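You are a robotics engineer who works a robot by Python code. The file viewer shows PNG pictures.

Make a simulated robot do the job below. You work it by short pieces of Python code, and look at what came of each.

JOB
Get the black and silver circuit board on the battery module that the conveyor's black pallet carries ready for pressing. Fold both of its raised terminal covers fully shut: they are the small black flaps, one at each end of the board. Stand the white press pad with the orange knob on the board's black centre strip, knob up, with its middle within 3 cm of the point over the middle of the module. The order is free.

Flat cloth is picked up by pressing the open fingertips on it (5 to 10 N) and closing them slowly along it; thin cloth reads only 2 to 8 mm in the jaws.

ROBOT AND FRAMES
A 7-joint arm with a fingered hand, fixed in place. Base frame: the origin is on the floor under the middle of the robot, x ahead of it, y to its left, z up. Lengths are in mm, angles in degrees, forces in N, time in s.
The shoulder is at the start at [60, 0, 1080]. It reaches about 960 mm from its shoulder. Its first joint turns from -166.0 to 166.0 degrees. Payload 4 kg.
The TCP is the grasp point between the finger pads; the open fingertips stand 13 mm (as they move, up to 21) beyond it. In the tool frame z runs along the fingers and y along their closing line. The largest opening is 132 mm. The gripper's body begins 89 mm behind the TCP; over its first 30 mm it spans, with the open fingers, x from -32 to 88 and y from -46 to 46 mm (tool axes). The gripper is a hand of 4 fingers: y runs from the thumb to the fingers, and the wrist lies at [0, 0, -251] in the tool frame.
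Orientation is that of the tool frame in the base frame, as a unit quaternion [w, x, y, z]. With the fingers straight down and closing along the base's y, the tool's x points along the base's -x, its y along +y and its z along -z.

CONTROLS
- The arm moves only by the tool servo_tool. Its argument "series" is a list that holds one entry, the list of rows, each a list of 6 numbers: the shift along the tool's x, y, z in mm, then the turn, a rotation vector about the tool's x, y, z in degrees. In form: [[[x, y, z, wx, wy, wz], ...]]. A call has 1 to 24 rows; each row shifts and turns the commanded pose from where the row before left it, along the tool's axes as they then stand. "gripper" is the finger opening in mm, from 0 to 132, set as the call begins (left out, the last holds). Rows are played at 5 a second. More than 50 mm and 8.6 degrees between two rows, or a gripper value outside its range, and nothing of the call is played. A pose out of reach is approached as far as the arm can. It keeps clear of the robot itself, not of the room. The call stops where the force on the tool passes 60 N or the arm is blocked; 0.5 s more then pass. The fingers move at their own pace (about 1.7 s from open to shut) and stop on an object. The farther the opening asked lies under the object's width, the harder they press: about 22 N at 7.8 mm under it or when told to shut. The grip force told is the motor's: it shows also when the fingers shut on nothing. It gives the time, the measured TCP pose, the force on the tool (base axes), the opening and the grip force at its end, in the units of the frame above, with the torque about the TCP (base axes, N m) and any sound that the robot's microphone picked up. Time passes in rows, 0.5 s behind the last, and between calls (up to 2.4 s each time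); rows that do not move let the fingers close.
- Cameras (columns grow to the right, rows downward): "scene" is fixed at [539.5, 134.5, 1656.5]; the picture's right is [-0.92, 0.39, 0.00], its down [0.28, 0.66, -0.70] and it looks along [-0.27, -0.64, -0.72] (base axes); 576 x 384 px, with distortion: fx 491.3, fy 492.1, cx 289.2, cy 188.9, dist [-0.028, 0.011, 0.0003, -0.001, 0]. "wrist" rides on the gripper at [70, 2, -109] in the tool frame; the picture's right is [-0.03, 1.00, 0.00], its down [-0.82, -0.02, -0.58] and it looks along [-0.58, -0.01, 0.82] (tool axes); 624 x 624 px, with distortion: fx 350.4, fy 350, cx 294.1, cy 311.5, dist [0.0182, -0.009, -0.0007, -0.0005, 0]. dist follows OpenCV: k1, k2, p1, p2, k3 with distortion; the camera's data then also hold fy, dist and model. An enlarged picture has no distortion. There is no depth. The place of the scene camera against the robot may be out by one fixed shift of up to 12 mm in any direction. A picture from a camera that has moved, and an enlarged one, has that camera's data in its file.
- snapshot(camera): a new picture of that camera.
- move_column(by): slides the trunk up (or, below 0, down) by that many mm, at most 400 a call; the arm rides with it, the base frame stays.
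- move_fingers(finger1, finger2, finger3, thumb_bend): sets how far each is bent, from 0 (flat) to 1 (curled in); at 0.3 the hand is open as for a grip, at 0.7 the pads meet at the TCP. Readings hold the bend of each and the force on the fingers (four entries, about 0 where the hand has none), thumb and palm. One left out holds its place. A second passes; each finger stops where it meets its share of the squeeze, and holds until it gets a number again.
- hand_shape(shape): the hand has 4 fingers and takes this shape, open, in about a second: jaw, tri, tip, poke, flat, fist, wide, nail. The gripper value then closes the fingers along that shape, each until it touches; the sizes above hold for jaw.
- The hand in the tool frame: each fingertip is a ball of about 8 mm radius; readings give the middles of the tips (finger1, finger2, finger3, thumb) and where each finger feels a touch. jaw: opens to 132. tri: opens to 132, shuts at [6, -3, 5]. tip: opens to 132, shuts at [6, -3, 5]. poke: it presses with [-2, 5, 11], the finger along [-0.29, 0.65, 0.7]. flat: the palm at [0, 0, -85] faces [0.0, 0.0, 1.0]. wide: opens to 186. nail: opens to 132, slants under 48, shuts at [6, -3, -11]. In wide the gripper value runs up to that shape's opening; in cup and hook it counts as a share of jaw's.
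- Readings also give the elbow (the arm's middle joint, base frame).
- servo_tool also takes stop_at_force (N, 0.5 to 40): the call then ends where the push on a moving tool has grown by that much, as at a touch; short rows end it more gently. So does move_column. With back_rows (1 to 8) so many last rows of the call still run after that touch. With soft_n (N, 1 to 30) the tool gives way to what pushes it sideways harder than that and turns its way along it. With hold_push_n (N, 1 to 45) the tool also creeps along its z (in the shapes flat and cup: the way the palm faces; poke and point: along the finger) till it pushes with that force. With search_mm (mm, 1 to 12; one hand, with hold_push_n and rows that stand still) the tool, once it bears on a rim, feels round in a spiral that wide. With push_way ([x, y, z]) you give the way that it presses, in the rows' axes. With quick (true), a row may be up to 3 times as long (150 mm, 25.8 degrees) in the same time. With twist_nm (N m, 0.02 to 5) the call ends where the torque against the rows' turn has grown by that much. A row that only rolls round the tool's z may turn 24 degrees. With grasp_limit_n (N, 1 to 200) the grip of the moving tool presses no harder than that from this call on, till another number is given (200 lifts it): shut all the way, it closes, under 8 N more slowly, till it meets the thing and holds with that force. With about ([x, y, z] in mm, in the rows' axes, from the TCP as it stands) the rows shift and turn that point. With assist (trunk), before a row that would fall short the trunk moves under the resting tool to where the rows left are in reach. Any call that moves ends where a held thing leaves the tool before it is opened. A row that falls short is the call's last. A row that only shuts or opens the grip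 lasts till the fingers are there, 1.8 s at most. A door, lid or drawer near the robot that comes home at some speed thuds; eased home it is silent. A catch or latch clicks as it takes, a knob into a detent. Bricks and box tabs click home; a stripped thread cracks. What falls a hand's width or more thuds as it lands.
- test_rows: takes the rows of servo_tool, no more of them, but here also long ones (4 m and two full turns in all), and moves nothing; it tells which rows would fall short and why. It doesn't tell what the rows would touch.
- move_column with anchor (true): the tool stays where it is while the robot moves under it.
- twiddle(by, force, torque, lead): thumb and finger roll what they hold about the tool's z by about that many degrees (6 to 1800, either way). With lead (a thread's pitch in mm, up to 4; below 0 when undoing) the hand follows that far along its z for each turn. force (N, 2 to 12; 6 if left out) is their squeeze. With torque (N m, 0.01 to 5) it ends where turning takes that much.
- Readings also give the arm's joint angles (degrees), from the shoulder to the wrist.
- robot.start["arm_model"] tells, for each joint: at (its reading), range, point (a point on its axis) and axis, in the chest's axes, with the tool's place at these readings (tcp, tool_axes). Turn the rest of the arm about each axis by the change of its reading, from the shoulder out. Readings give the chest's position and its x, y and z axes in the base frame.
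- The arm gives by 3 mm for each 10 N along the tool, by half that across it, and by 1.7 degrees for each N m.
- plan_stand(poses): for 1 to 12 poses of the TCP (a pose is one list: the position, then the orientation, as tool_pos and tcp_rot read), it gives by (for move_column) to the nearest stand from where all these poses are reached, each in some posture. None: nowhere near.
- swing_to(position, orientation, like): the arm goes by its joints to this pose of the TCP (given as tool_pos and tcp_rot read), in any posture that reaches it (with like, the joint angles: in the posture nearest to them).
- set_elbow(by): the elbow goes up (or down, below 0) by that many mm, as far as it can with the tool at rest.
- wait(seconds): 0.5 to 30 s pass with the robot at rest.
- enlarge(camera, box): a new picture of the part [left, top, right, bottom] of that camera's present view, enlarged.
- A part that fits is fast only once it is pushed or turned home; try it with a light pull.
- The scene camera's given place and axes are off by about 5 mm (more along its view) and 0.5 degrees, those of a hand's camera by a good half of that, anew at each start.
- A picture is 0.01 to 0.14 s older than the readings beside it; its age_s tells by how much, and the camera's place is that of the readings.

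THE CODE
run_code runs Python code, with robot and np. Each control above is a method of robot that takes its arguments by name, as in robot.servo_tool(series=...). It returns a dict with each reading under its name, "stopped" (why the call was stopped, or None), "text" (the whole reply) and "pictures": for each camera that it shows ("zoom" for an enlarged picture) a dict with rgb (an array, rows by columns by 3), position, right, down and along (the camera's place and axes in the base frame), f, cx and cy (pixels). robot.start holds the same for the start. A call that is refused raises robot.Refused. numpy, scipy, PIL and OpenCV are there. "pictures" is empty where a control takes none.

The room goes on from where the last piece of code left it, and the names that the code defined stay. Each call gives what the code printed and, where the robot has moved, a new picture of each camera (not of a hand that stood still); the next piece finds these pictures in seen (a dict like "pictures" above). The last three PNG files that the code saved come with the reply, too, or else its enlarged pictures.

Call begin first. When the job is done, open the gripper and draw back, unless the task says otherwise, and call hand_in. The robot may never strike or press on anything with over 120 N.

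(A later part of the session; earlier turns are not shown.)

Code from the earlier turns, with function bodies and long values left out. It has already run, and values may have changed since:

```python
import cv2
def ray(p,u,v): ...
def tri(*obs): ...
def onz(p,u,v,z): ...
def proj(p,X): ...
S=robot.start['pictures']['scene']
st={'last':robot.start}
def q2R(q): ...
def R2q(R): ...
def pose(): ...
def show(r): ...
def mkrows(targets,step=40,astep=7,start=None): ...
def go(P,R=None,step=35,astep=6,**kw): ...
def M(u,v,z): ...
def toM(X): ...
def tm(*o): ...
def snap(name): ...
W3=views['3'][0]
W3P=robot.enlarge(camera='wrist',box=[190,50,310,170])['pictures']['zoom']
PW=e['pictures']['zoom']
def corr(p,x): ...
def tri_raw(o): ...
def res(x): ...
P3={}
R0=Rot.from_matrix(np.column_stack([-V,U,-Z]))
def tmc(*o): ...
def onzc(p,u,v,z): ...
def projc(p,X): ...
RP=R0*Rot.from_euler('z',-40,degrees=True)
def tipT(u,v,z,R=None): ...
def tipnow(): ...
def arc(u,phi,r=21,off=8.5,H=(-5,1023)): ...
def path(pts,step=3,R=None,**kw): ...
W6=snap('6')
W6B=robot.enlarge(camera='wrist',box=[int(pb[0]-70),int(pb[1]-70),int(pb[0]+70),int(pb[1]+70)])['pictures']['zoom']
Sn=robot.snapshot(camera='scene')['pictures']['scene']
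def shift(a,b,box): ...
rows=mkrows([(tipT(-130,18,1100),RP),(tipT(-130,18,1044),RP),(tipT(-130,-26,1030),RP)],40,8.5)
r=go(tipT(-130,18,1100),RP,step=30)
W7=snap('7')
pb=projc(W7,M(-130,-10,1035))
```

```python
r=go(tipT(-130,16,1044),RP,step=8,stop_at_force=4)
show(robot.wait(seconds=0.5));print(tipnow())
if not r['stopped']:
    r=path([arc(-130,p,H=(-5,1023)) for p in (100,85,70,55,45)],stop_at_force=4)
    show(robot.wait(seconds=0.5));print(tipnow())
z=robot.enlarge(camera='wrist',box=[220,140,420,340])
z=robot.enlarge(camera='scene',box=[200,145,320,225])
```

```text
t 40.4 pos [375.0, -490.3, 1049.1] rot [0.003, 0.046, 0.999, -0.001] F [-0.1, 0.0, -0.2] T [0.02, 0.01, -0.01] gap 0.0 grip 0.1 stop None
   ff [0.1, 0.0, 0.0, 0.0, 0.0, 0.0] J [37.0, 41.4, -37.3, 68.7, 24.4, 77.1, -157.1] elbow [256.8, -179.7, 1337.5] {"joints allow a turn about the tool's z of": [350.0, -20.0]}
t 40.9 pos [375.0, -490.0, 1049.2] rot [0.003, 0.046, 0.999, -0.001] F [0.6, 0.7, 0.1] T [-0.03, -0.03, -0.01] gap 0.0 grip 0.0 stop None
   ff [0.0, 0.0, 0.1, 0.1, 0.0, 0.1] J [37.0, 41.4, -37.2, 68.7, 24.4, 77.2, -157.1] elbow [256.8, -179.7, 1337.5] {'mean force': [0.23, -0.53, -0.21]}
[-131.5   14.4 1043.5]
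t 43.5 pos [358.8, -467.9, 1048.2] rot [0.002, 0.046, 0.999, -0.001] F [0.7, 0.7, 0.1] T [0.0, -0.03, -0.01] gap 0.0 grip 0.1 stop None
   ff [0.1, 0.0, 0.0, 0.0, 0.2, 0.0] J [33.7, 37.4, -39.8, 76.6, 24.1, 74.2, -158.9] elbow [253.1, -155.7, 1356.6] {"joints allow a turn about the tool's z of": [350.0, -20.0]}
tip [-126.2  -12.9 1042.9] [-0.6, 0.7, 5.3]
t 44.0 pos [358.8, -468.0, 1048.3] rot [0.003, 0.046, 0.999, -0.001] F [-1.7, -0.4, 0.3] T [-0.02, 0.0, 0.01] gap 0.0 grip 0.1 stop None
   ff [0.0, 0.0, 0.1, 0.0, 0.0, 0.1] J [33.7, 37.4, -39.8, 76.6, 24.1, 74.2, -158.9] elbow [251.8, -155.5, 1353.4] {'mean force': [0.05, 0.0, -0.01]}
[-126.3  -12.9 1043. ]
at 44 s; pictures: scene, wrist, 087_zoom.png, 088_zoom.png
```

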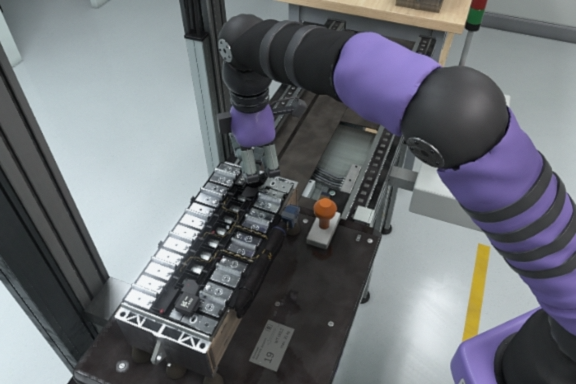

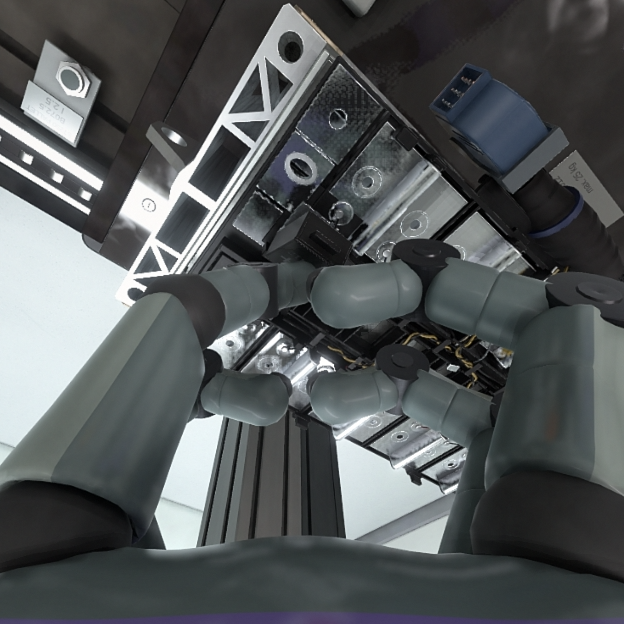

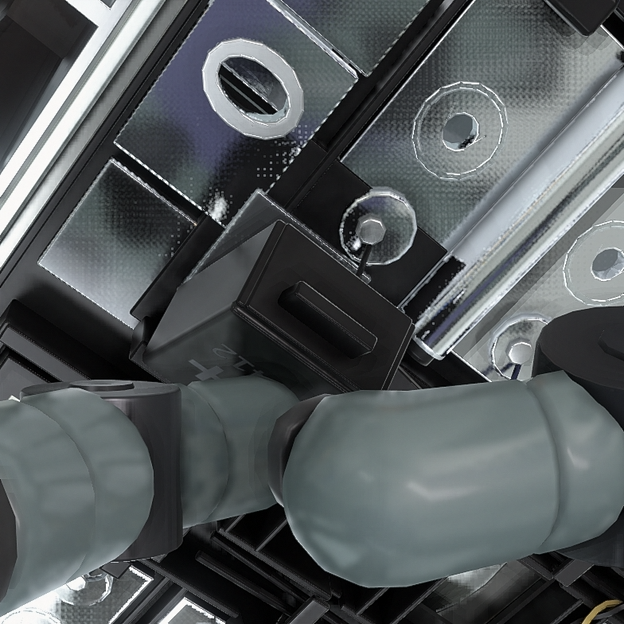

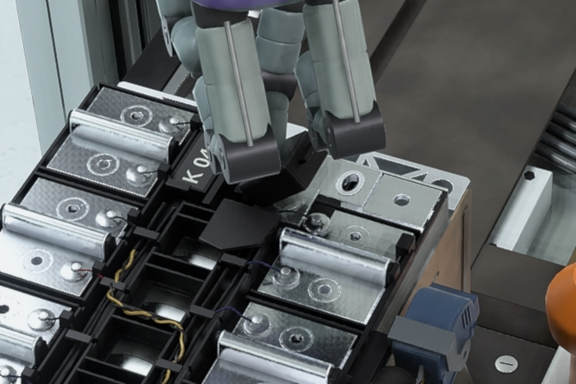

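```python
r=path([(-130,-19,1041),(-131,-23,1038)],step=1.5,stop_at_force=4)
r=show(robot.wait(seconds=0.5));print(tipnow())
r=show(robot.servo_tool(series=[[[0,0,0.8,0,0,0]]*16],stop_at_force=5));print(tipnow(),r['fingertips'][3])
r=show(robot.wait(seconds=0.5));print(tipnow(),r['fingertips'][3])
z=robot.enlarge(camera='wrist',box=[220,160,420,360])
z=robot.enlarge(camera='scene',box=[200,145,320,225])
```

```text
t 46.2 pos [347.7, -464.5, 1043.6] rot [-0.001, 0.045, 0.999, 0.001] F [-0.3, 0.1, 0.4] T [0.01, 0.01, -0.03] gap 0.0 grip 0.0 stop None
   ff [0.0, 0.1, 0.0, 0.0, 0.0, 0.0] J [33.5, 36.4, -39.9, 79.3, 23.3, 72.9, -159.6] elbow [249.5, -154.8, 1360.3] {"joints allow a turn about the tool's z of": [360.0, -20.0], 'heard': 'click'}
tip [-131.7  -23.2 1038.3] [-0.6, 0.7, 5.3]
heard: click
t 46.7 pos [347.6, -464.5, 1043.7] rot [-0.001, 0.045, 0.999, 0.001] F [-0.1, -0.4, 0.4] T [-0.02, 0.02, 0.0] gap 0.0 grip 0.0 stop None
   ff [0.0, 0.0, 0.1, 0.1, 0.1, 0.1] J [33.5, 36.4, -39.9, 79.3, 23.3, 72.8, -159.6] elbow [249.5, -154.8, 1360.3] {'mean force': [-0.5, -0.22, -0.37]}
[-131.8  -23.3 1038.4]
t 49.6 pos [349.1, -464.0, 1037.7] rot [-0.001, 0.045, 0.999, 0.001] F [1.2, 0.0, 2.2] T [0.02, -0.01, 0.03] gap 0.0 grip 0.2 stop stopped in row 12: the force on the tool changed by as much as was asked; the commanded pose now lies on the row's line, as far along as the tool got
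   ff [0.0, 0.0, 0.0, 0.0, 2.0, 0.0] J [33.6, 36.7, -39.5, 79.7, 23.4, 72.1, -159.6] elbow [250.0, -157.7, 1358.8] {'touch': [None, None, None, [1.7, 0.9, 16.0]], "joints allow a turn about the tool's z of": [360.0, -20.0], 'stopped in row 12': "the force on the tool changed by as much as was asked; the commanded pose now lies on the row's line, as far along as the tool got"}
[-130.4  -22.6 1032.4] [-0.6, 0.7, 5.3]
t 50.1 pos [348.9, -463.9, 1037.8] rot [-0.001, 0.045, 0.999, 0.001] F [-0.1, 1.1, 2.9] T [0.01, -0.02, 0.01] gap 0.0 grip 0.1 stop None
   ff [0.0, 0.0, 0.0, 0.0, 2.0, 0.0] J [33.6, 36.7, -39.5, 79.7, 23.4, 72.1, -159.6] elbow [250.0, -157.7, 1358.8] {'mean force': [0.15, 0.61, 1.9], 'touch': [None, None, None, [1.4, 1.1, 17.1]]}
[-130.4  -22.8 1032.5] [-0.6, 0.7, 5.3]
at 50 s; pictures: scene, wrist, 094_zoom.png, 095_zoom.png
```

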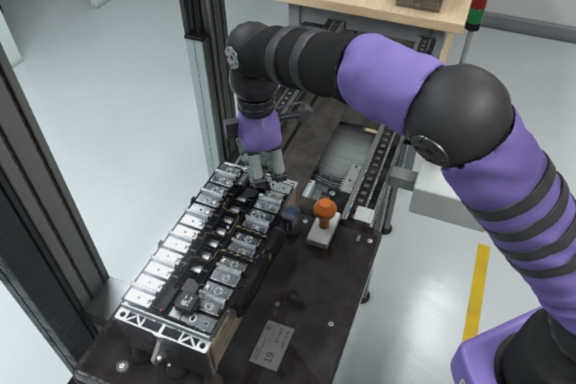

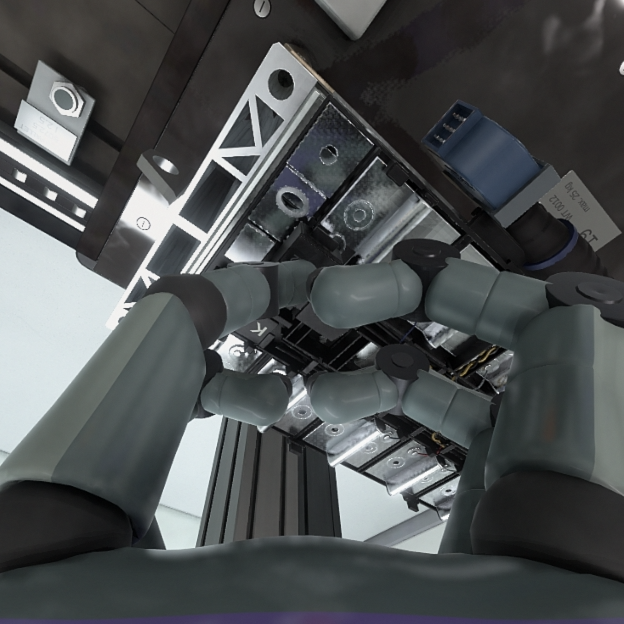

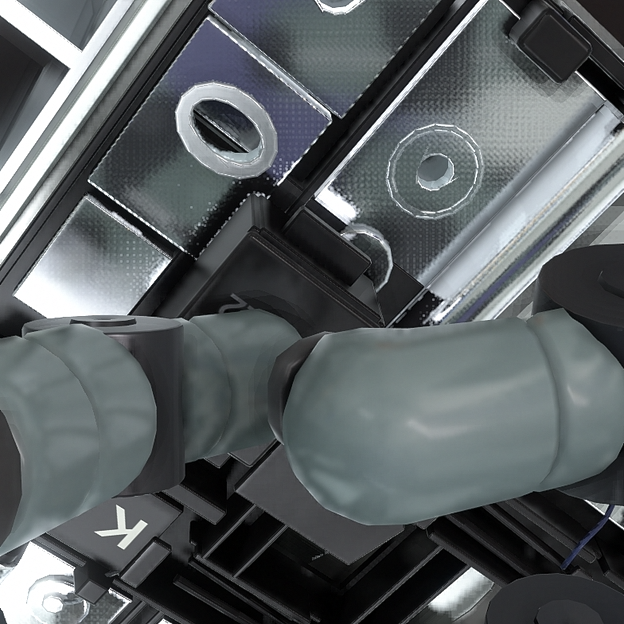

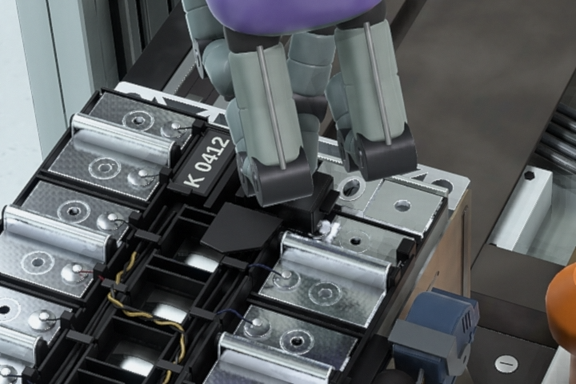

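```python
r=show(robot.servo_tool(series=[[[0,0,-4,0,0,0]]*4]))
r=go(tipT(-130,-10,1110),RP,step=20)
r=go(M(-60,-40,1190),R0)
r=show(robot.hand_shape(shape='jaw'))
r=go(M(0,-20,1180),R0)
show(robot.wait(seconds=0.5))
W8=snap('8')
pa=projc(W8,M(-130,-10,1022));pb=projc(W8,M(130,-10,1022))
W8A=robot.enlarge(camera='wrist',box=[int(pa[0]-90),int(pa[1]-95),int(pa[0]+110),int(pa[1]+105)])['pictures']['zoom']
W8B=robot.enlarge(camera='wrist',box=[int(pb[0]-110),int(pb[1]-95),int(pb[0]+90),int(pb[1]+105)])['pictures']['zoom']
S8=robot.enlarge(camera='scene',box=[100,140,360,384])['pictures']['zoom']
```

```text
t 51.3 pos [349.3, -461.8, 1052.8] rot [-0.001, 0.045, 0.999, 0.001] F [-0.1, 0.4, 0.2] T [0.02, 0.04, 0.01] gap 0.0 grip 0.0 stop None
   ff [0.0, 0.0, 0.1, 0.0, 0.0, 0.0] J [33.6, 35.8, -39.6, 78.3, 22.7, 74.0, -158.9] elbow [246.1, -149.2, 1360.4] {"joints allow a turn about the tool's z of": [360.0, -20.0]}
t 52.5 pos [357.7, -474.0, 1116.5] rot [-0.002, 0.045, 0.999, 0.0] F [0.9, -0.4, -0.2] T [-0.04, 0.0, -0.02] gap 0.0 grip 0.1 stop None
   ff [0.0, 0.0, 0.1, 0.0, 0.0, 0.0] J [36.6, 36.3, -38.9, 65.3, 21.7, 85.4, -156.3] elbow [239.9, -162.5, 1358.6] {"joints allow a turn about the tool's z of": [350.0, -20.0]}
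t 54.3 pos [388.3, -401.1, 1191.0] rot [0.0, 0.381, 0.924, 0.001] F [-0.3, -0.4, 0.2] T [-0.01, -0.01, 0.02] gap 0.0 grip 0.1 stop None
   ff [0.1, 0.0, 0.1, 0.1, 0.0, 0.0] J [23.0, 30.6, -49.0, 64.5, 22.8, 93.9, -111.2] elbow [242.7, -108.3, 1386.2] {"joints allow a turn about the tool's z of": [300.0, -70.0]}
t 55.2 pos [388.4, -401.4, 1190.6] rot [0.0, 0.381, 0.924, 0.001] F [-0.2, 0.3, -0.3] T [0.04, 0.01, 0.01] gap 127.1 grip 0.0 stop None
   ff [0.0, 0.0, 0.0, 0.1, 0.0, 0.0] J [23.1, 30.6, -48.9, 64.5, 22.8, 94.0, -111.2] elbow [243.3, -109.7, 1384.4] {}
t 56.1 pos [444.2, -374.6, 1177.6] rot [-0.001, 0.386, 0.923, -0.004] F [-1.8, -0.7, -0.1] T [-0.01, -0.03, 0.0] gap 131.3 grip 0.1 stop None
   ff [0.0, 0.0, 0.0, 0.1, 0.1, 0.0] J [18.4, 34.3, -48.9, 61.1, 24.9, 94.1, -104.5] elbow [267.6, -97.7, 1369.1] {"joints allow a turn about the tool's z of": [290.0, -70.0]}
t 56.6 pos [446.0, -374.6, 1178.3] rot [0.001, 0.386, 0.922, -0.003] F [-0.5, -1.0, 0.1] T [0.04, 0.0, -0.01] gap 131.3 grip 0.1 stop None
   ff [0.0, 0.0, 0.0, 0.0, 0.0, 0.1] J [18.5, 34.3, -48.9, 61.1, 25.0, 94.1, -104.5] elbow [267.6, -97.7, 1369.1] {'mean force': [-0.44, 0.15, -0.4]}
t 57.1 pos [445.9, -374.6, 1178.4] rot [0.001, 0.386, 0.922, -0.003] F [-0.5, 0.3, -0.3] T [-0.05, 0.01, -0.02] gap 131.3 grip 0.2 stop None
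   ff [0.0, 0.1, 0.1, 0.0, 0.0, 0.0] J [18.5, 34.3, -48.9, 61.1, 25.0, 94.1, -104.5] elbow [267.6, -97.7, 1369.1] {'mean force': [-0.1, 0.08, 0.0]}
at 57 s; pictures: scene, wrist, 105_zoom.png, 106_zoom.png, 107_zoom.png
```

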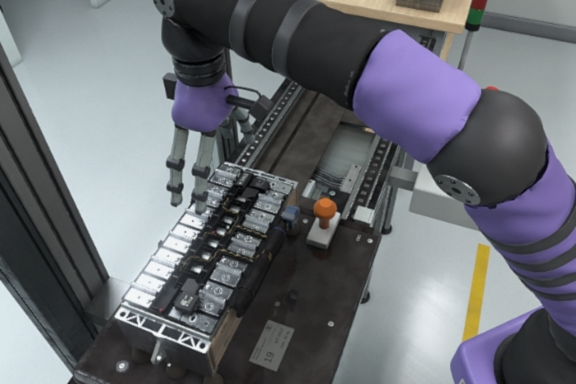

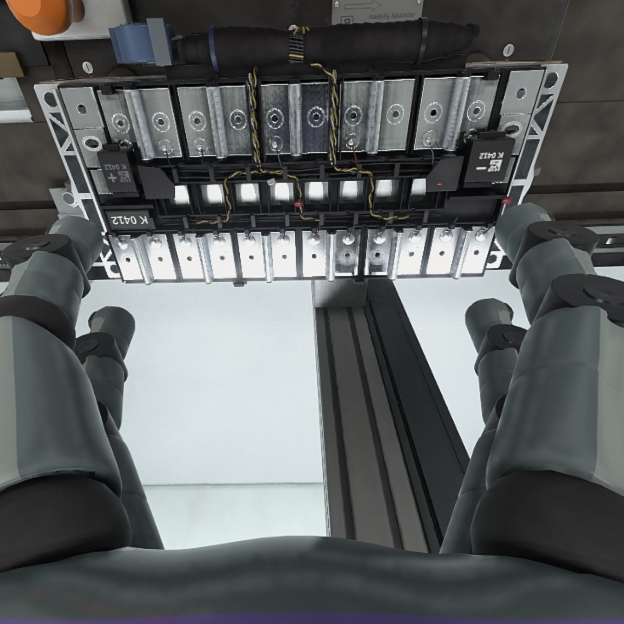

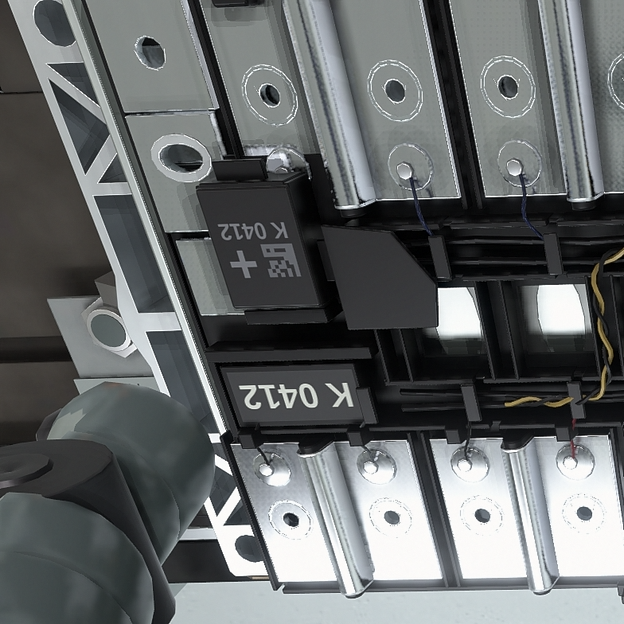

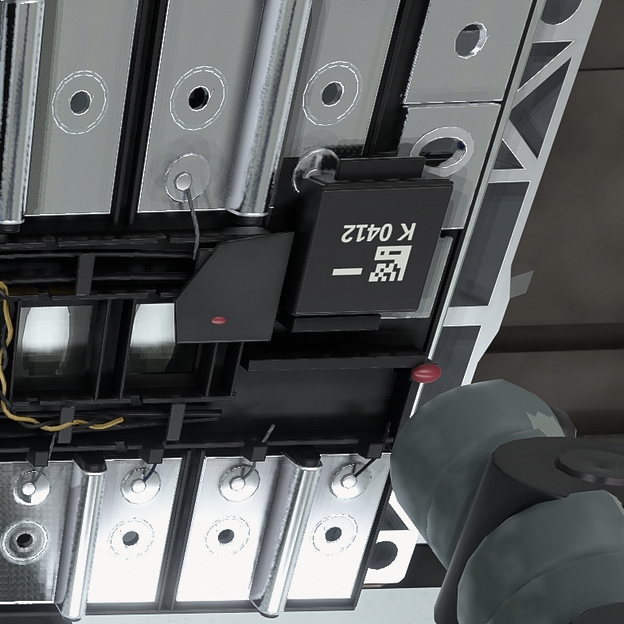

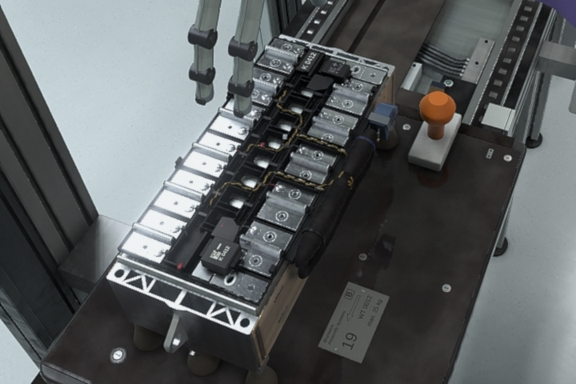

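```python
print('holeA',onzc(W8A,150,52,1011.5),toM(P3['holeA']))
print('weldA1',onzc(W8A,269,94,1012),toM(P3['weldA1']))
print('holeB',onzc(W8B,470,40,1012.4),toM(P3['holeB']))
print('weldB1',onzc(W8B,332,94,1012.4),toM(P3['weldB1']))
print('ehAn',onzc(W8,50,97,999.9),toM(P3['ehAn']),'ehBn',onzc(W8,551,80,995.2),toM(P3['ehBn']))
print('ehAf',onzc(W8A,250,548,998.2),toM(P3['ehAf']),'ehBf',onzc(W8B,383,556,996),toM(P3['ehBf']))
print('flapB top',[tmc((W8B,*a),(W6B,*b)) for a,b in [((324,186),(325,101)),((450,184),(504,272)),((424,312),(353,450)),((296,313),(172,305))]])
print('pad corners',tmc((W3P,77,150),(PW,233,109)),tmc((W3P,555,143),(PW,508,358)),tmc((W3P,557,400),(PW,408,463)),tmc((W3P,108,405),(PW,131,242)))
r=go(M(-196,-128,1190),R0)
r=go(M(-196,-190,1080),R0)
show(robot.wait(seconds=0.5))
W9=snap('9')
pk=projc(W9,M(-196,-128,910));print(pk)
W9P=robot.enlarge(camera='wrist',box=[int(pk[0]-90),int(pk[1]-90),int(pk[0]+90),int(pk[1]+90)])['pictures']['zoom']
```

```text
holeA [-147.4  -60.2 1011.5] [-147.6  -59.1 1011.5]
weldA1 [-123.7  -51.3 1012. ] [-123.7  -50.4 1012. ]
holeB [ 146.8  -59.9 1012.4] [ 146.6  -60.2 1012.4]
weldB1 [ 120.2  -50.8 1012.4] [ 120.2  -51.1 1012.4]
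ehAn [-172.5  -67.1  999.9] [-173.9  -67.6  999.9] ehBn [174.1 -65.8 995.2] [173.9 -67.7 995.2]
ehAf [-173.2   68.3  998.2] [-173.6   66.7  998.2] ehBf [173.7  70.7 996. ] [173.6  68.5 996. ]
flapB top [(array([ 116.3,  -34.8, 1027.3]), [0.3, 0.3]), (array([ 142.3,  -34.6, 1028.8]), [0.3, 0.3]), (array([ 138.9,  -11.6, 1040. ]), [0.1, 0.1]), (array([ 115.5,   -9.6, 1030.6]), [0.1, 0.1])]
pad corners (array([-239.8, -149. ,  871.7]), [0.2, 0.2]) (array([-151.9, -148.9,  878.7]), [0.3, 0.3]) (array([-151.7, -106.9,  875.7]), [0.1, 0.1]) (array([-239.1, -107.6,  878.2]), [0.1, 0.1])
t 58.9 pos [225.9, -434.2, 1191.2] rot [-0.001, 0.38, 0.925, 0.003] F [-0.1, 0.2, -0.1] T [-0.02, 0.04, 0.02] gap 131.3 grip 0.1 stop None
   ff [0.0, 0.0, 0.0, 0.1, 0.0, 0.1] J [31.7, 21.2, -53.0, 78.8, 17.0, 88.4, -128.5] elbow [173.6, -106.1, 1415.5] {"joints allow a turn about the tool's z of": [330.0, -50.0]}
t 60.1 pos [183.6, -388.1, 1078.8] rot [0.0, 0.385, 0.923, -0.002] F [0.1, -0.8, -0.8] T [-0.02, 0.03, 0.04] gap 131.3 grip 0.2 stop None
   ff [0.1, 0.0, 0.0, 0.0, 0.1, 0.0] J [24.7, 13.6, -55.4, 107.2, 12.2, 65.3, -129.1] elbow [146.0, -72.0, 1433.6] {"joints allow a turn about the tool's z of": [350.0, -50.0]}
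t 60.6 pos [183.5, -388.5, 1078.7] rot [-0.001, 0.385, 0.923, -0.001] F [-0.1, 0.1, 0.1] T [-0.02, 0.01, -0.01] gap 131.3 grip 0.1 stop None
   ff [0.1, 0.0, 0.0, 0.0, 0.1, 0.0] J [24.7, 13.7, -55.4, 107.2, 12.2, 65.3, -129.1] elbow [146.0, -72.0, 1433.6] {'mean force': [-0.1, 0.01, -0.02]}
t 61.1 pos [183.6, -388.5, 1078.7] rot [-0.001, 0.386, 0.923, -0.002] F [-0.1, -0.1, 0.5] T [0.01, -0.02, 0.01] gap 131.3 grip 0.0 stop None
   ff [0.0, 0.1, 0.0, 0.1, 0.0, 0.0] J [24.7, 13.7, -55.4, 107.1, 12.2, 65.3, -129.1] elbow [146.0, -72.0, 1433.6] {'mean force': [0.05, 0.05, -0.2]}
[299.4 250. ]
at 61 s; pictures: scene, wrist, 114_zoom.png
```

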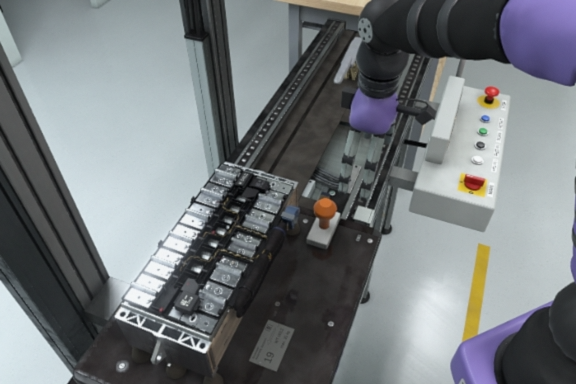

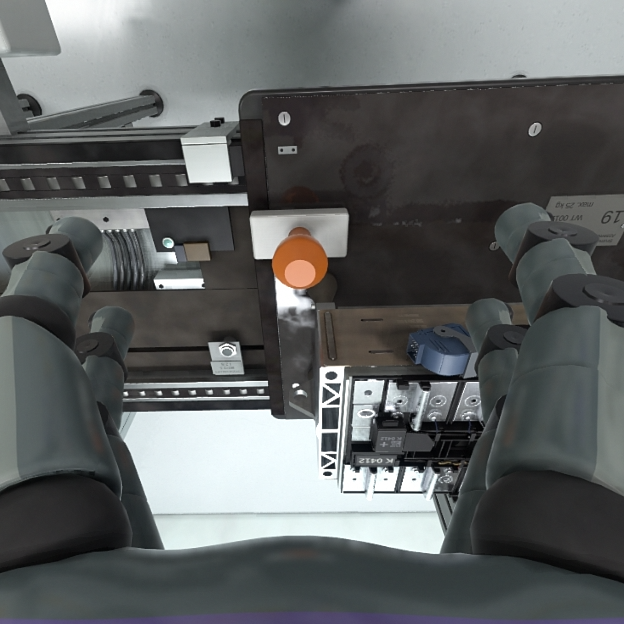

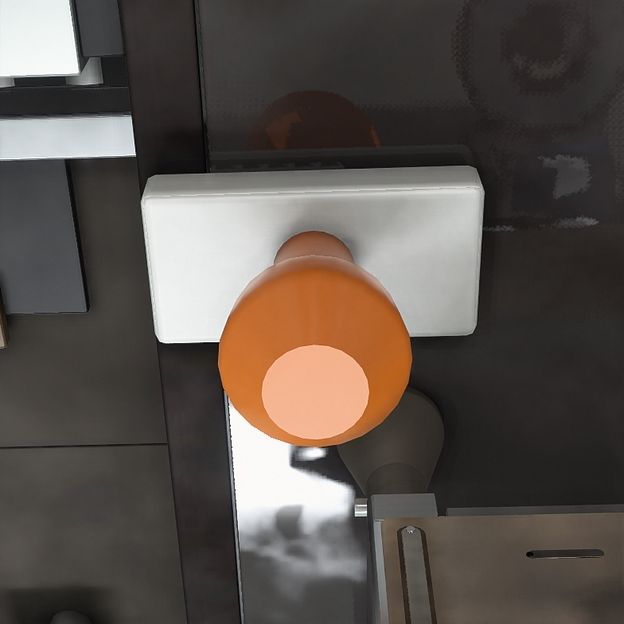

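```python
print('knob top',tmc((W9P,315,392),(W3P,279,318),(PW,270,418)))
print('corners',tmc((W9P,146,198),(W3P,77,150),(PW,233,109)),tmc((W9P,480,189),(W3P,555,143),(PW,508,358)),tmc((W9P,473,331),(W3P,557,400),(PW,408,463)),tmc((W9P,160,339),(W3P,108,405),(PW,131,242)))
print('connector',tmc((W9,409,333),(W3,341,156)),tmc((W9,414,367),(W3,342,184)))
r=go(M(-196,-129,1060),R0,gripper=84)
r=go(M(-196,-129,990),R0,step=10,stop_at_force=5)
show(robot.wait(seconds=0.5));W10=snap('10')
print(toM(pose()[0]),st['last']['fingertips'])
z=robot.enlarge(camera='scene',box=[250,140,400,260])
```

```text
knob top (array([-196. , -128.4,  951.2]), [0.6, 0.3, 0.6])
corners (array([-239.3, -148.6,  876.5]), [2.6, 0.5, 2.2]) (array([-152.2, -148.7,  881.1]), [1.2, 0.6, 0.9]) (array([-151.9, -107.2,  878.8]), [1.0, 0.2, 1.0]) (array([-238.9, -107.8,  880.3]), [0.9, 0.2, 0.8])
connector (array([-120.6, -102.7,  995.4]), [0.2, 0.2]) (array([-120.4,  -87.6, 1013.8]), [0.4, 0.4])
t 61.9 pos [230.3, -434.2, 1056.7] rot [0.0, 0.386, 0.923, 0.0] F [0.3, 0.3, -1.4] T [0.0, 0.01, 0.03] gap 102.4 grip 0.1 stop None
   ff [0.0, 0.0, 0.1, 0.0, 0.0, 0.1] J [30.2, 25.7, -51.5, 97.5, 21.6, 67.3, -132.1] elbow [201.8, -114.9, 1401.9] {"joints allow a turn about the tool's z of": [340.0, -50.0]}
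t 64.9 pos [228.5, -438.3, 993.8] rot [0.001, 0.386, 0.923, 0.0] F [-1.1, 0.1, 0.3] T [-0.02, -0.02, -0.02] gap 83.9 grip 0.0 stop None
   ff [0.0, 0.1, 0.0, 0.1, 0.0, 0.0] J [33.7, 29.9, -47.4, 102.9, 25.7, 58.5, -135.7] elbow [216.4, -136.2, 1388.0] {"joints allow a turn about the tool's z of": [340.0, -50.0]}
t 65.4 pos [228.2, -438.3, 994.1] rot [0.001, 0.386, 0.923, 0.0] F [-1.0, -0.4, -0.8] T [-0.02, 0.02, -0.02] gap 83.9 grip 0.1 stop None
   ff [0.0, 0.0, 0.1, 0.0, 0.0, 0.0] J [33.6, 29.9, -47.4, 102.9, 25.6, 58.5, -135.7] elbow [216.4, -136.2, 1388.0] {'mean force': [-0.34, -0.38, 0.11]}
t 66.0 pos [228.2, -438.3, 994.1] rot [0.002, 0.385, 0.923, 0.001] F [0.1, 0.6, -0.3] T [0.01, 0.02, 0.0] gap 83.9 grip 0.1 stop None
   ff [0.0, 0.1, 0.0, 0.0, 0.0, 0.0] J [33.6, 29.9, -47.4, 102.9, 25.6, 58.5, -135.7] elbow [216.4, -136.2, 1388.0] {'mean force': [-0.33, 0.21, -0.03]}
[-198.9 -126.1  994.1] [[18.1, 50.2, 5.4], [-17.9, 50.9, 6.5], [-17.9, -49.4, 5.3], [17.6, -50.1, 6.3]]
at 66 s; pictures: scene, wrist, 121_zoom.png
```

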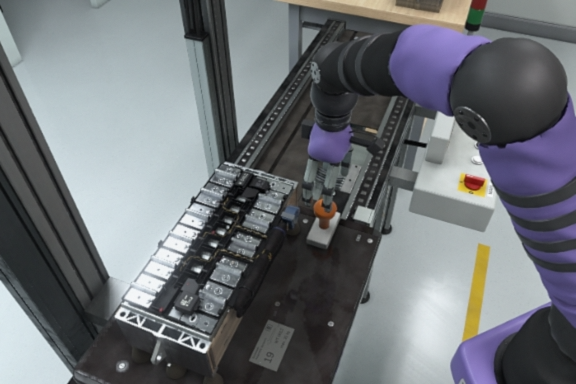

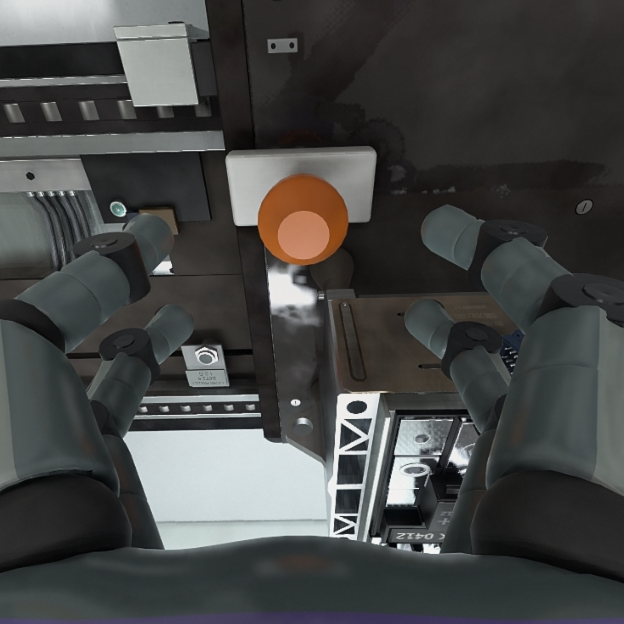

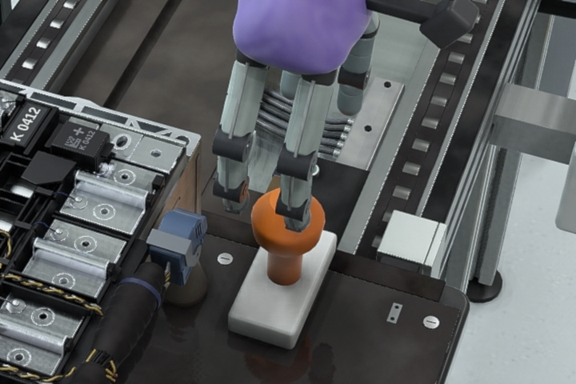

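```python
print('knob',tmc((W10,304,235),(W3P,279,318),(PW,270,418),(W9P,315,392)),onzc(W10,304,235,951))
r=show(robot.servo_tool(series=[[[0,0,0,0,0,0]]*3],gripper=60))
r=go(M(-196,-128.4,958),R0,step=8,stop_at_force=4)
show(robot.wait(seconds=0.5));print(toM(pose()[0]))
if not r['stopped']:
    r=go(M(-196,-128.4,933),R0,step=6,stop_at_force=4)
W11=snap('11');print(toM(pose()[0]),st['last']['fingertips'])
z=robot.enlarge(camera='scene',box=[265,160,385,260])
```

```text
knob (array([-196.2, -128.5,  950.9]), [0.8, 0.5, 0.4, 0.8]) [-196.9 -128.9  951. ]
t 67.8 pos [228.2, -438.3, 994.1] rot [0.001, 0.385, 0.923, 0.001] F [0.0, 0.3, 0.0] T [-0.01, 0.01, -0.01] gap 59.1 grip 0.1 stop None
   ff [0.0, 0.0, 0.1, 0.0, 0.0, 0.0] J [33.6, 29.9, -47.4, 102.9, 25.6, 58.5, -135.7] elbow [216.4, -136.2, 1388.0] {'mean force': [0.11, 0.11, 0.05], "joints allow a turn about the tool's z of": [340.0, -50.0]}
t 69.7 pos [227.9, -433.0, 957.7] rot [0.001, 0.381, 0.924, 0.0] F [-0.1, -0.1, 0.9] T [-0.01, -0.02, -0.01] gap 59.1 grip 0.1 stop None
   ff [0.0, 0.1, 0.0, 0.0, 0.1, 0.0] J [34.3, 32.5, -46.0, 106.0, 28.8, 53.7, -138.6] elbow [227.5, -147.1, 1374.9] {"joints allow a turn about the tool's z of": [340.0, -110.0]}
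t 70.2 pos [228.1, -433.0, 957.8] rot [0.001, 0.381, 0.924, 0.001] F [-0.7, 0.3, 0.0] T [0.0, -0.02, 0.0] gap 59.1 grip 0.1 stop None
   ff [0.0, 0.1, 0.0, 0.0, 0.1, 0.1] J [34.3, 32.5, -46.1, 106.0, 28.8, 53.8, -138.6] elbow [227.5, -147.1, 1374.9] {'mean force': [0.35, -0.29, -0.17]}
[-195.2 -129.9  957.8]
t 71.7 pos [229.0, -434.4, 933.6] rot [0.001, 0.385, 0.923, 0.0] F [-0.1, -0.1, -0.3] T [0.0, 0.01, -0.03] gap 59.1 grip 0.1 stop None
   ff [0.0, 0.0, 0.0, 0.0, 0.1, 0.1] J [35.9, 34.6, -44.0, 107.2, 30.8, 50.7, -139.7] elbow [231.2, -158.0, 1371.3] {"joints allow a turn about the tool's z of": [340.0, -110.0]}
t 72.2 pos [229.0, -434.4, 933.6] rot [0.001, 0.385, 0.923, 0.0] F [0.5, 0.6, 0.0] T [0.0, 0.02, -0.02] gap 59.1 grip 0.0 stop None
   ff [0.1, 0.0, 0.0, 0.0, 0.0, 0.0] J [35.9, 34.6, -44.0, 107.2, 30.8, 50.7, -139.7] elbow [231.2, -158.0, 1371.3] {'mean force': [-0.17, 0.13, -0.13]}
[-195.6 -128.3  933.6] [[18.0, 37.5, 4.9], [-17.7, 37.3, 4.7], [-17.7, -37.9, 5.3], [17.5, -37.4, 5.6]]
at 72 s; pictures: scene, wrist, 129_zoom.png
```

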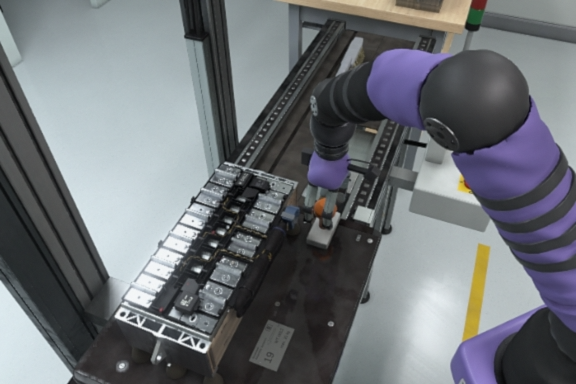

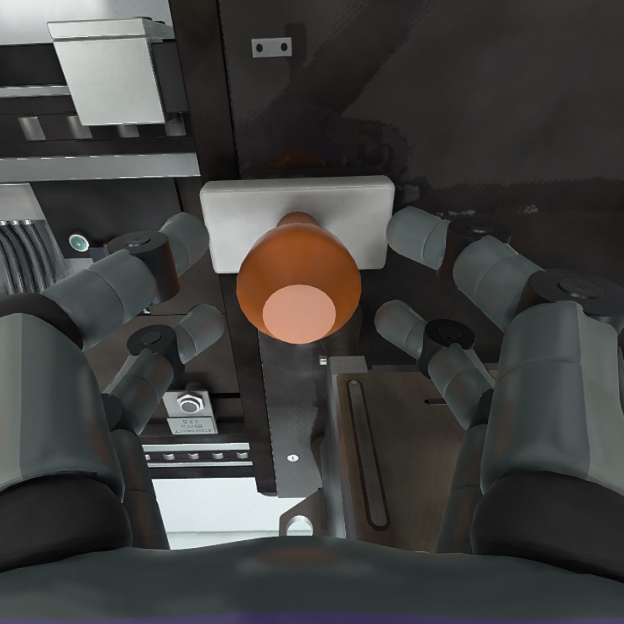

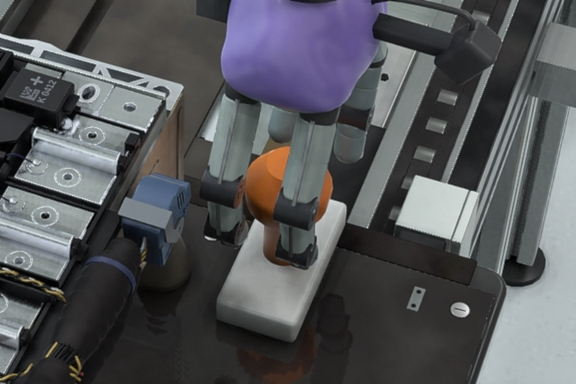

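```python
r=show(robot.servo_tool(series=[[[0,0,0,0,0,0]]*10],gripper=0,grasp_limit_n=14))
print(r['fingertips'],r['bend'])
W12=snap('12')
z=robot.enlarge(camera='scene',box=[265,160,385,260])
```

```text
t 75.5 pos [229.2, -434.5, 933.6] rot [0.001, 0.385, 0.923, 0.0] F [0.1, 0.3, -0.7] T [0.02, 0.0, 0.0] gap 25.1 grip 9.9 stop None
   ff [7.6, 9.8, 8.8, 0.0, 8.8, 0.1] J [35.8, 34.6, -44.0, 107.2, 30.8, 50.7, -139.7] elbow [231.2, -158.0, 1371.3] {'mean force': [0.13, -0.05, -0.08], 'touch': [[14.9, 14.8, 3.9], [-15.6, 18.0, 3.9], [-16.0, -17.9, 4.0], [14.1, -14.7, 4.2]], "joints allow a turn about the tool's z of": [340.0, -110.0]}
[[17.9, 18.5, 5.0], [-17.4, 23.3, 5.6], [-18.1, -23.2, 5.3], [18.9, -18.0, 5.1]] [0.64, 0.61, 0.61, 0.63]
t 76.0 pos [229.2, -434.5, 933.6] rot [0.001, 0.385, 0.923, 0.0] F [-0.2, -0.1, -0.1] T [0.01, -0.01, -0.01] gap 25.1 grip 9.9 stop None
   ff [7.7, 9.8, 8.8, 0.0, 8.7, 0.0] J [35.8, 34.6, -44.0, 107.2, 30.8, 50.7, -139.7] elbow [231.2, -158.0, 1371.3] {'mean force': [-0.18, -0.17, -0.13], 'touch': [[15.1, 14.8, 4.3], [-15.8, 17.9, 3.7], [-16.0, -18.0, 4.2], [14.9, -14.0, 3.6]]}
at 76 s; pictures: scene, wrist, 134_zoom.png
```

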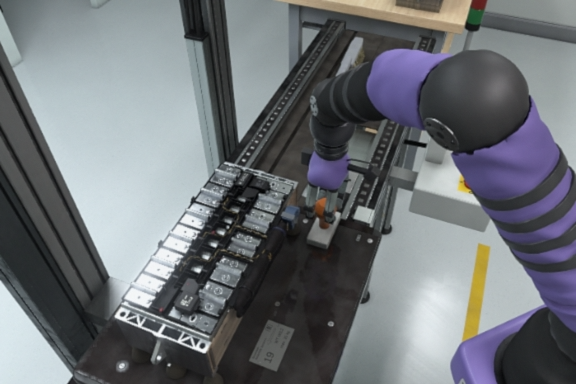

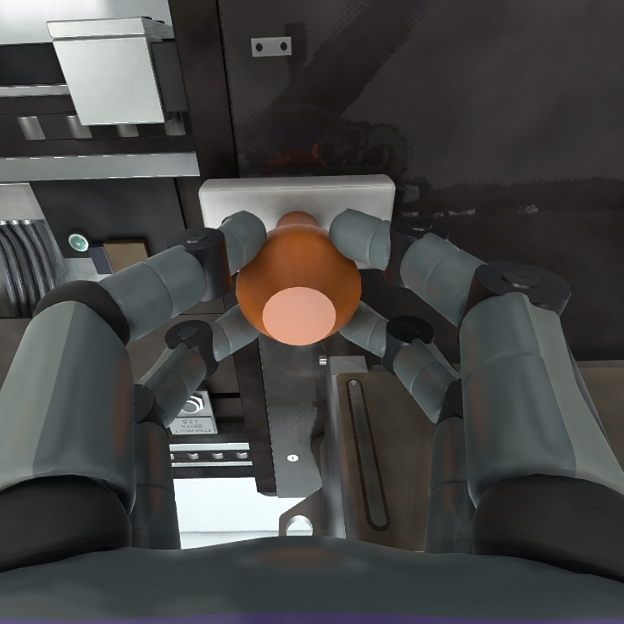

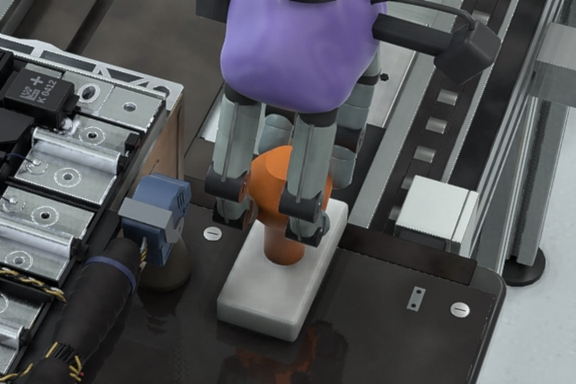

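```python
r=go(M(-196,-129,963),R0,step=6)
r=show(robot.wait(seconds=1));print(r['fingertips'])
if r['grasp_force']>3 and min(r['finger forces'][i] for i in (0,1,2,4))>2:
    r=go(M(-196,-130,1150),R0,step=15)
W13=snap('13')
z=robot.enlarge(camera='scene',box=[230,60,410,200])
```

```text
t 77.5 pos [229.1, -434.3, 962.2] rot [0.001, 0.385, 0.923, 0.0] F [-0.4, 0.1, -1.8] T [0.03, -0.01, 0.03] gap 25.2 grip 13.6 stop None
   ff [11.6, 13.8, 12.9, 0.0, 12.5, 0.0] J [33.4, 32.6, -47.5, 105.6, 29.2, 54.7, -138.6] elbow [225.8, -144.9, 1377.1] {'touch': [[15.3, 13.7, 3.4], [-14.3, 17.8, 4.5], [-15.4, -18.1, 3.6], [14.9, -15.0, 4.2]], "joints allow a turn about the tool's z of": [340.0, -110.0]}
t 78.5 pos [229.1, -434.6, 962.5] rot [0.001, 0.385, 0.923, 0.0] F [0.1, 0.5, -2.4] T [0.04, -0.01, 0.02] gap 25.2 grip 13.8 stop None
   ff [11.5, 13.9, 12.9, 0.1, 12.3, 0.1] J [33.4, 32.6, -47.5, 105.5, 29.2, 54.8, -138.5] elbow [226.5, -144.6, 1378.4] {'mean force': [-0.13, -0.08, -0.98], 'touch': [[14.8, 14.6, 3.6], [-15.3, 17.2, 3.6], [-13.6, -18.0, 4.4], [15.0, -14.3, 3.7]]}
[[17.9, 18.5, 5.0], [-19.2, 21.9, 5.1], [-18.0, -22.1, 4.7], [19.5, -16.7, 3.8]]
t 81.5 pos [229.3, -432.6, 1149.8] rot [-0.003, 0.381, 0.925, 0.0] F [-0.5, 0.1, -1.5] T [0.0, -0.01, 0.0] gap 24.3 grip 13.6 stop None
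   ff [11.8, 14.6, 13.7, 0.0, 12.8, 0.0] J [29.8, 21.9, -53.4, 85.4, 17.3, 81.6, -128.9] elbow [183.4, -106.3, 1416.4] {'touch': [[15.0, 12.9, 3.8], [-15.0, 17.8, 3.9], [-15.0, -17.8, 4.2], [15.3, -14.0, 3.7]], "joints allow a turn about the tool's z of": [330.0, -50.0]}
t 82.0 pos [229.3, -432.7, 1149.5] rot [-0.003, 0.381, 0.925, 0.0] F [1.4, -0.2, -2.2] T [-0.02, 0.03, -0.01] gap 24.6 grip 13.7 stop None
   ff [12.3, 15.1, 14.5, 0.0, 13.0, 0.0] J [29.8, 21.9, -53.4, 85.5, 17.3, 81.6, -128.9] elbow [181.8, -104.9, 1410.1] {'mean force': [-0.12, 0.38, -1.32], 'touch': [[14.8, 13.8, 4.0], [-15.6, 17.6, 2.9], [-14.8, -17.5, 4.4], [15.9, -14.3, 4.0]]}
at 82 s; pictures: scene, wrist, 141_zoom.png
```

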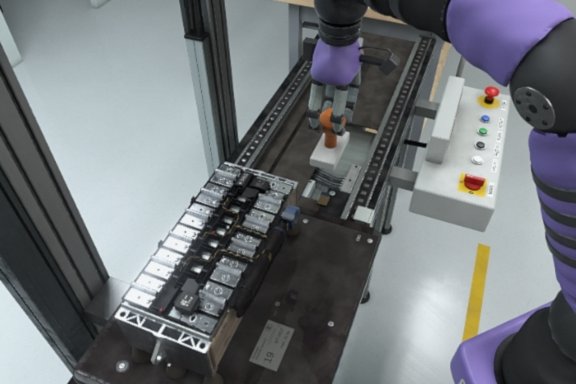

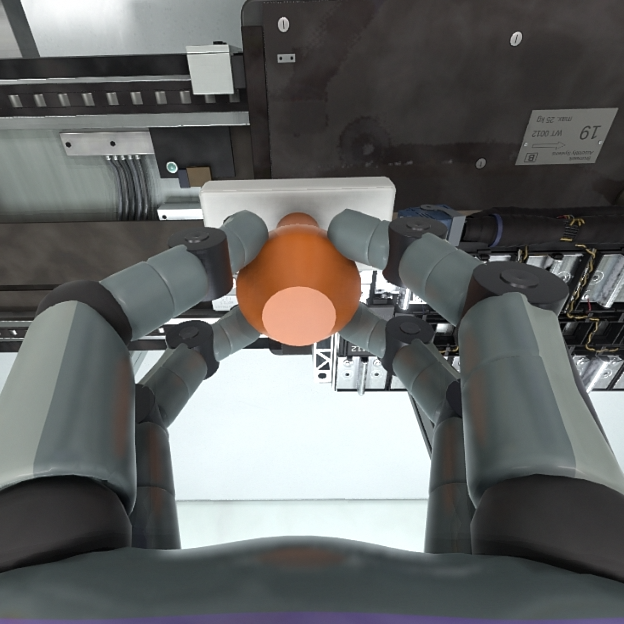

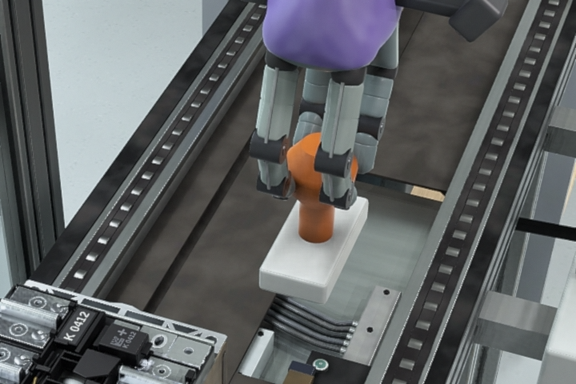

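```python
r=go(M(0,-1,1150),R0,step=15)
show(robot.wait(seconds=0.5))
r=go(M(0,-1,1110),R0,step=6,stop_at_force=4)
W14=snap('14');print(toM(pose()[0]))
z=robot.enlarge(camera='wrist',box=[150,110,450,410])
z=robot.enlarge(camera='scene',box=[140,170,300,290])
```

```text
t 85.7 pos [456.3, -387.6, 1150.6] rot [0.0, 0.386, 0.922, -0.001] F [-0.3, 0.1, -1.2] T [0.0, 0.02, -0.06] gap 24.6 grip 14.2 stop None
   ff [12.1, 15.3, 14.6, 0.1, 13.2, 0.1] J [20.1, 36.9, -46.9, 61.5, 26.0, 91.1, -104.8] elbow [279.3, -109.3, 1363.8] {'touch': [[15.1, 14.3, 3.9], [-15.4, 17.7, 4.4], [-15.2, -17.7, 3.6], [14.1, -13.7, 3.8]], "joints allow a turn about the tool's z of": [290.0, -70.0]}
t 86.2 pos [456.1, -387.7, 1150.5] rot [0.0, 0.386, 0.922, 0.0] F [0.1, -1.1, -0.8] T [0.01, -0.03, -0.02] gap 24.6 grip 14.3 stop None
   ff [12.4, 15.3, 14.5, 0.1, 13.2, 0.1] J [20.2, 36.8, -46.9, 61.6, 26.0, 91.1, -104.9] elbow [279.3, -109.3, 1363.8] {'mean force': [-0.1, -0.17, -0.88], 'touch': [[14.3, 13.6, 3.3], [-14.8, 18.5, 4.5], [-14.0, -18.1, 3.2], [15.6, -14.2, 4.0]]}
t 88.3 pos [458.0, -388.1, 1109.4] rot [0.0, 0.386, 0.922, 0.0] F [-0.7, 0.8, -1.1] T [0.0, 0.0, -0.03] gap 24.5 grip 14.4 stop None
   ff [11.8, 16.4, 15.4, 0.0, 15.9, 0.0] J [18.9, 37.2, -46.0, 68.2, 25.9, 84.5, -105.7] elbow [280.9, -104.7, 1357.0] {'touch': [[15.8, 13.8, 4.1], [-15.0, 18.4, 4.9], [-16.2, -17.7, 4.5], [14.9, -15.0, 4.5]], "joints allow a turn about the tool's z of": [300.0, -70.0]}
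t 88.8 pos [458.0, -388.0, 1109.5] rot [0.0, 0.386, 0.922, 0.0] F [-0.2, 0.2, -1.6] T [0.03, 0.03, -0.02] gap 24.8 grip 13.7 stop None
   ff [11.8, 16.1, 15.2, 0.0, 15.8, 0.1] J [18.9, 37.2, -46.0, 68.2, 25.9, 84.5, -105.7] elbow [280.9, -104.7, 1357.0] {'mean force': [0.33, -0.1, -1.31], 'touch': [[14.4, 14.1, 4.2], [-15.0, 18.5, 3.2], [-16.1, -17.8, 4.8], [14.4, -14.5, 3.7]]}
[-5.0000e-01  3.0000e-01  1.1095e+03]
at 89 s; pictures: scene, wrist, 148_zoom.png, 149_zoom.png
```

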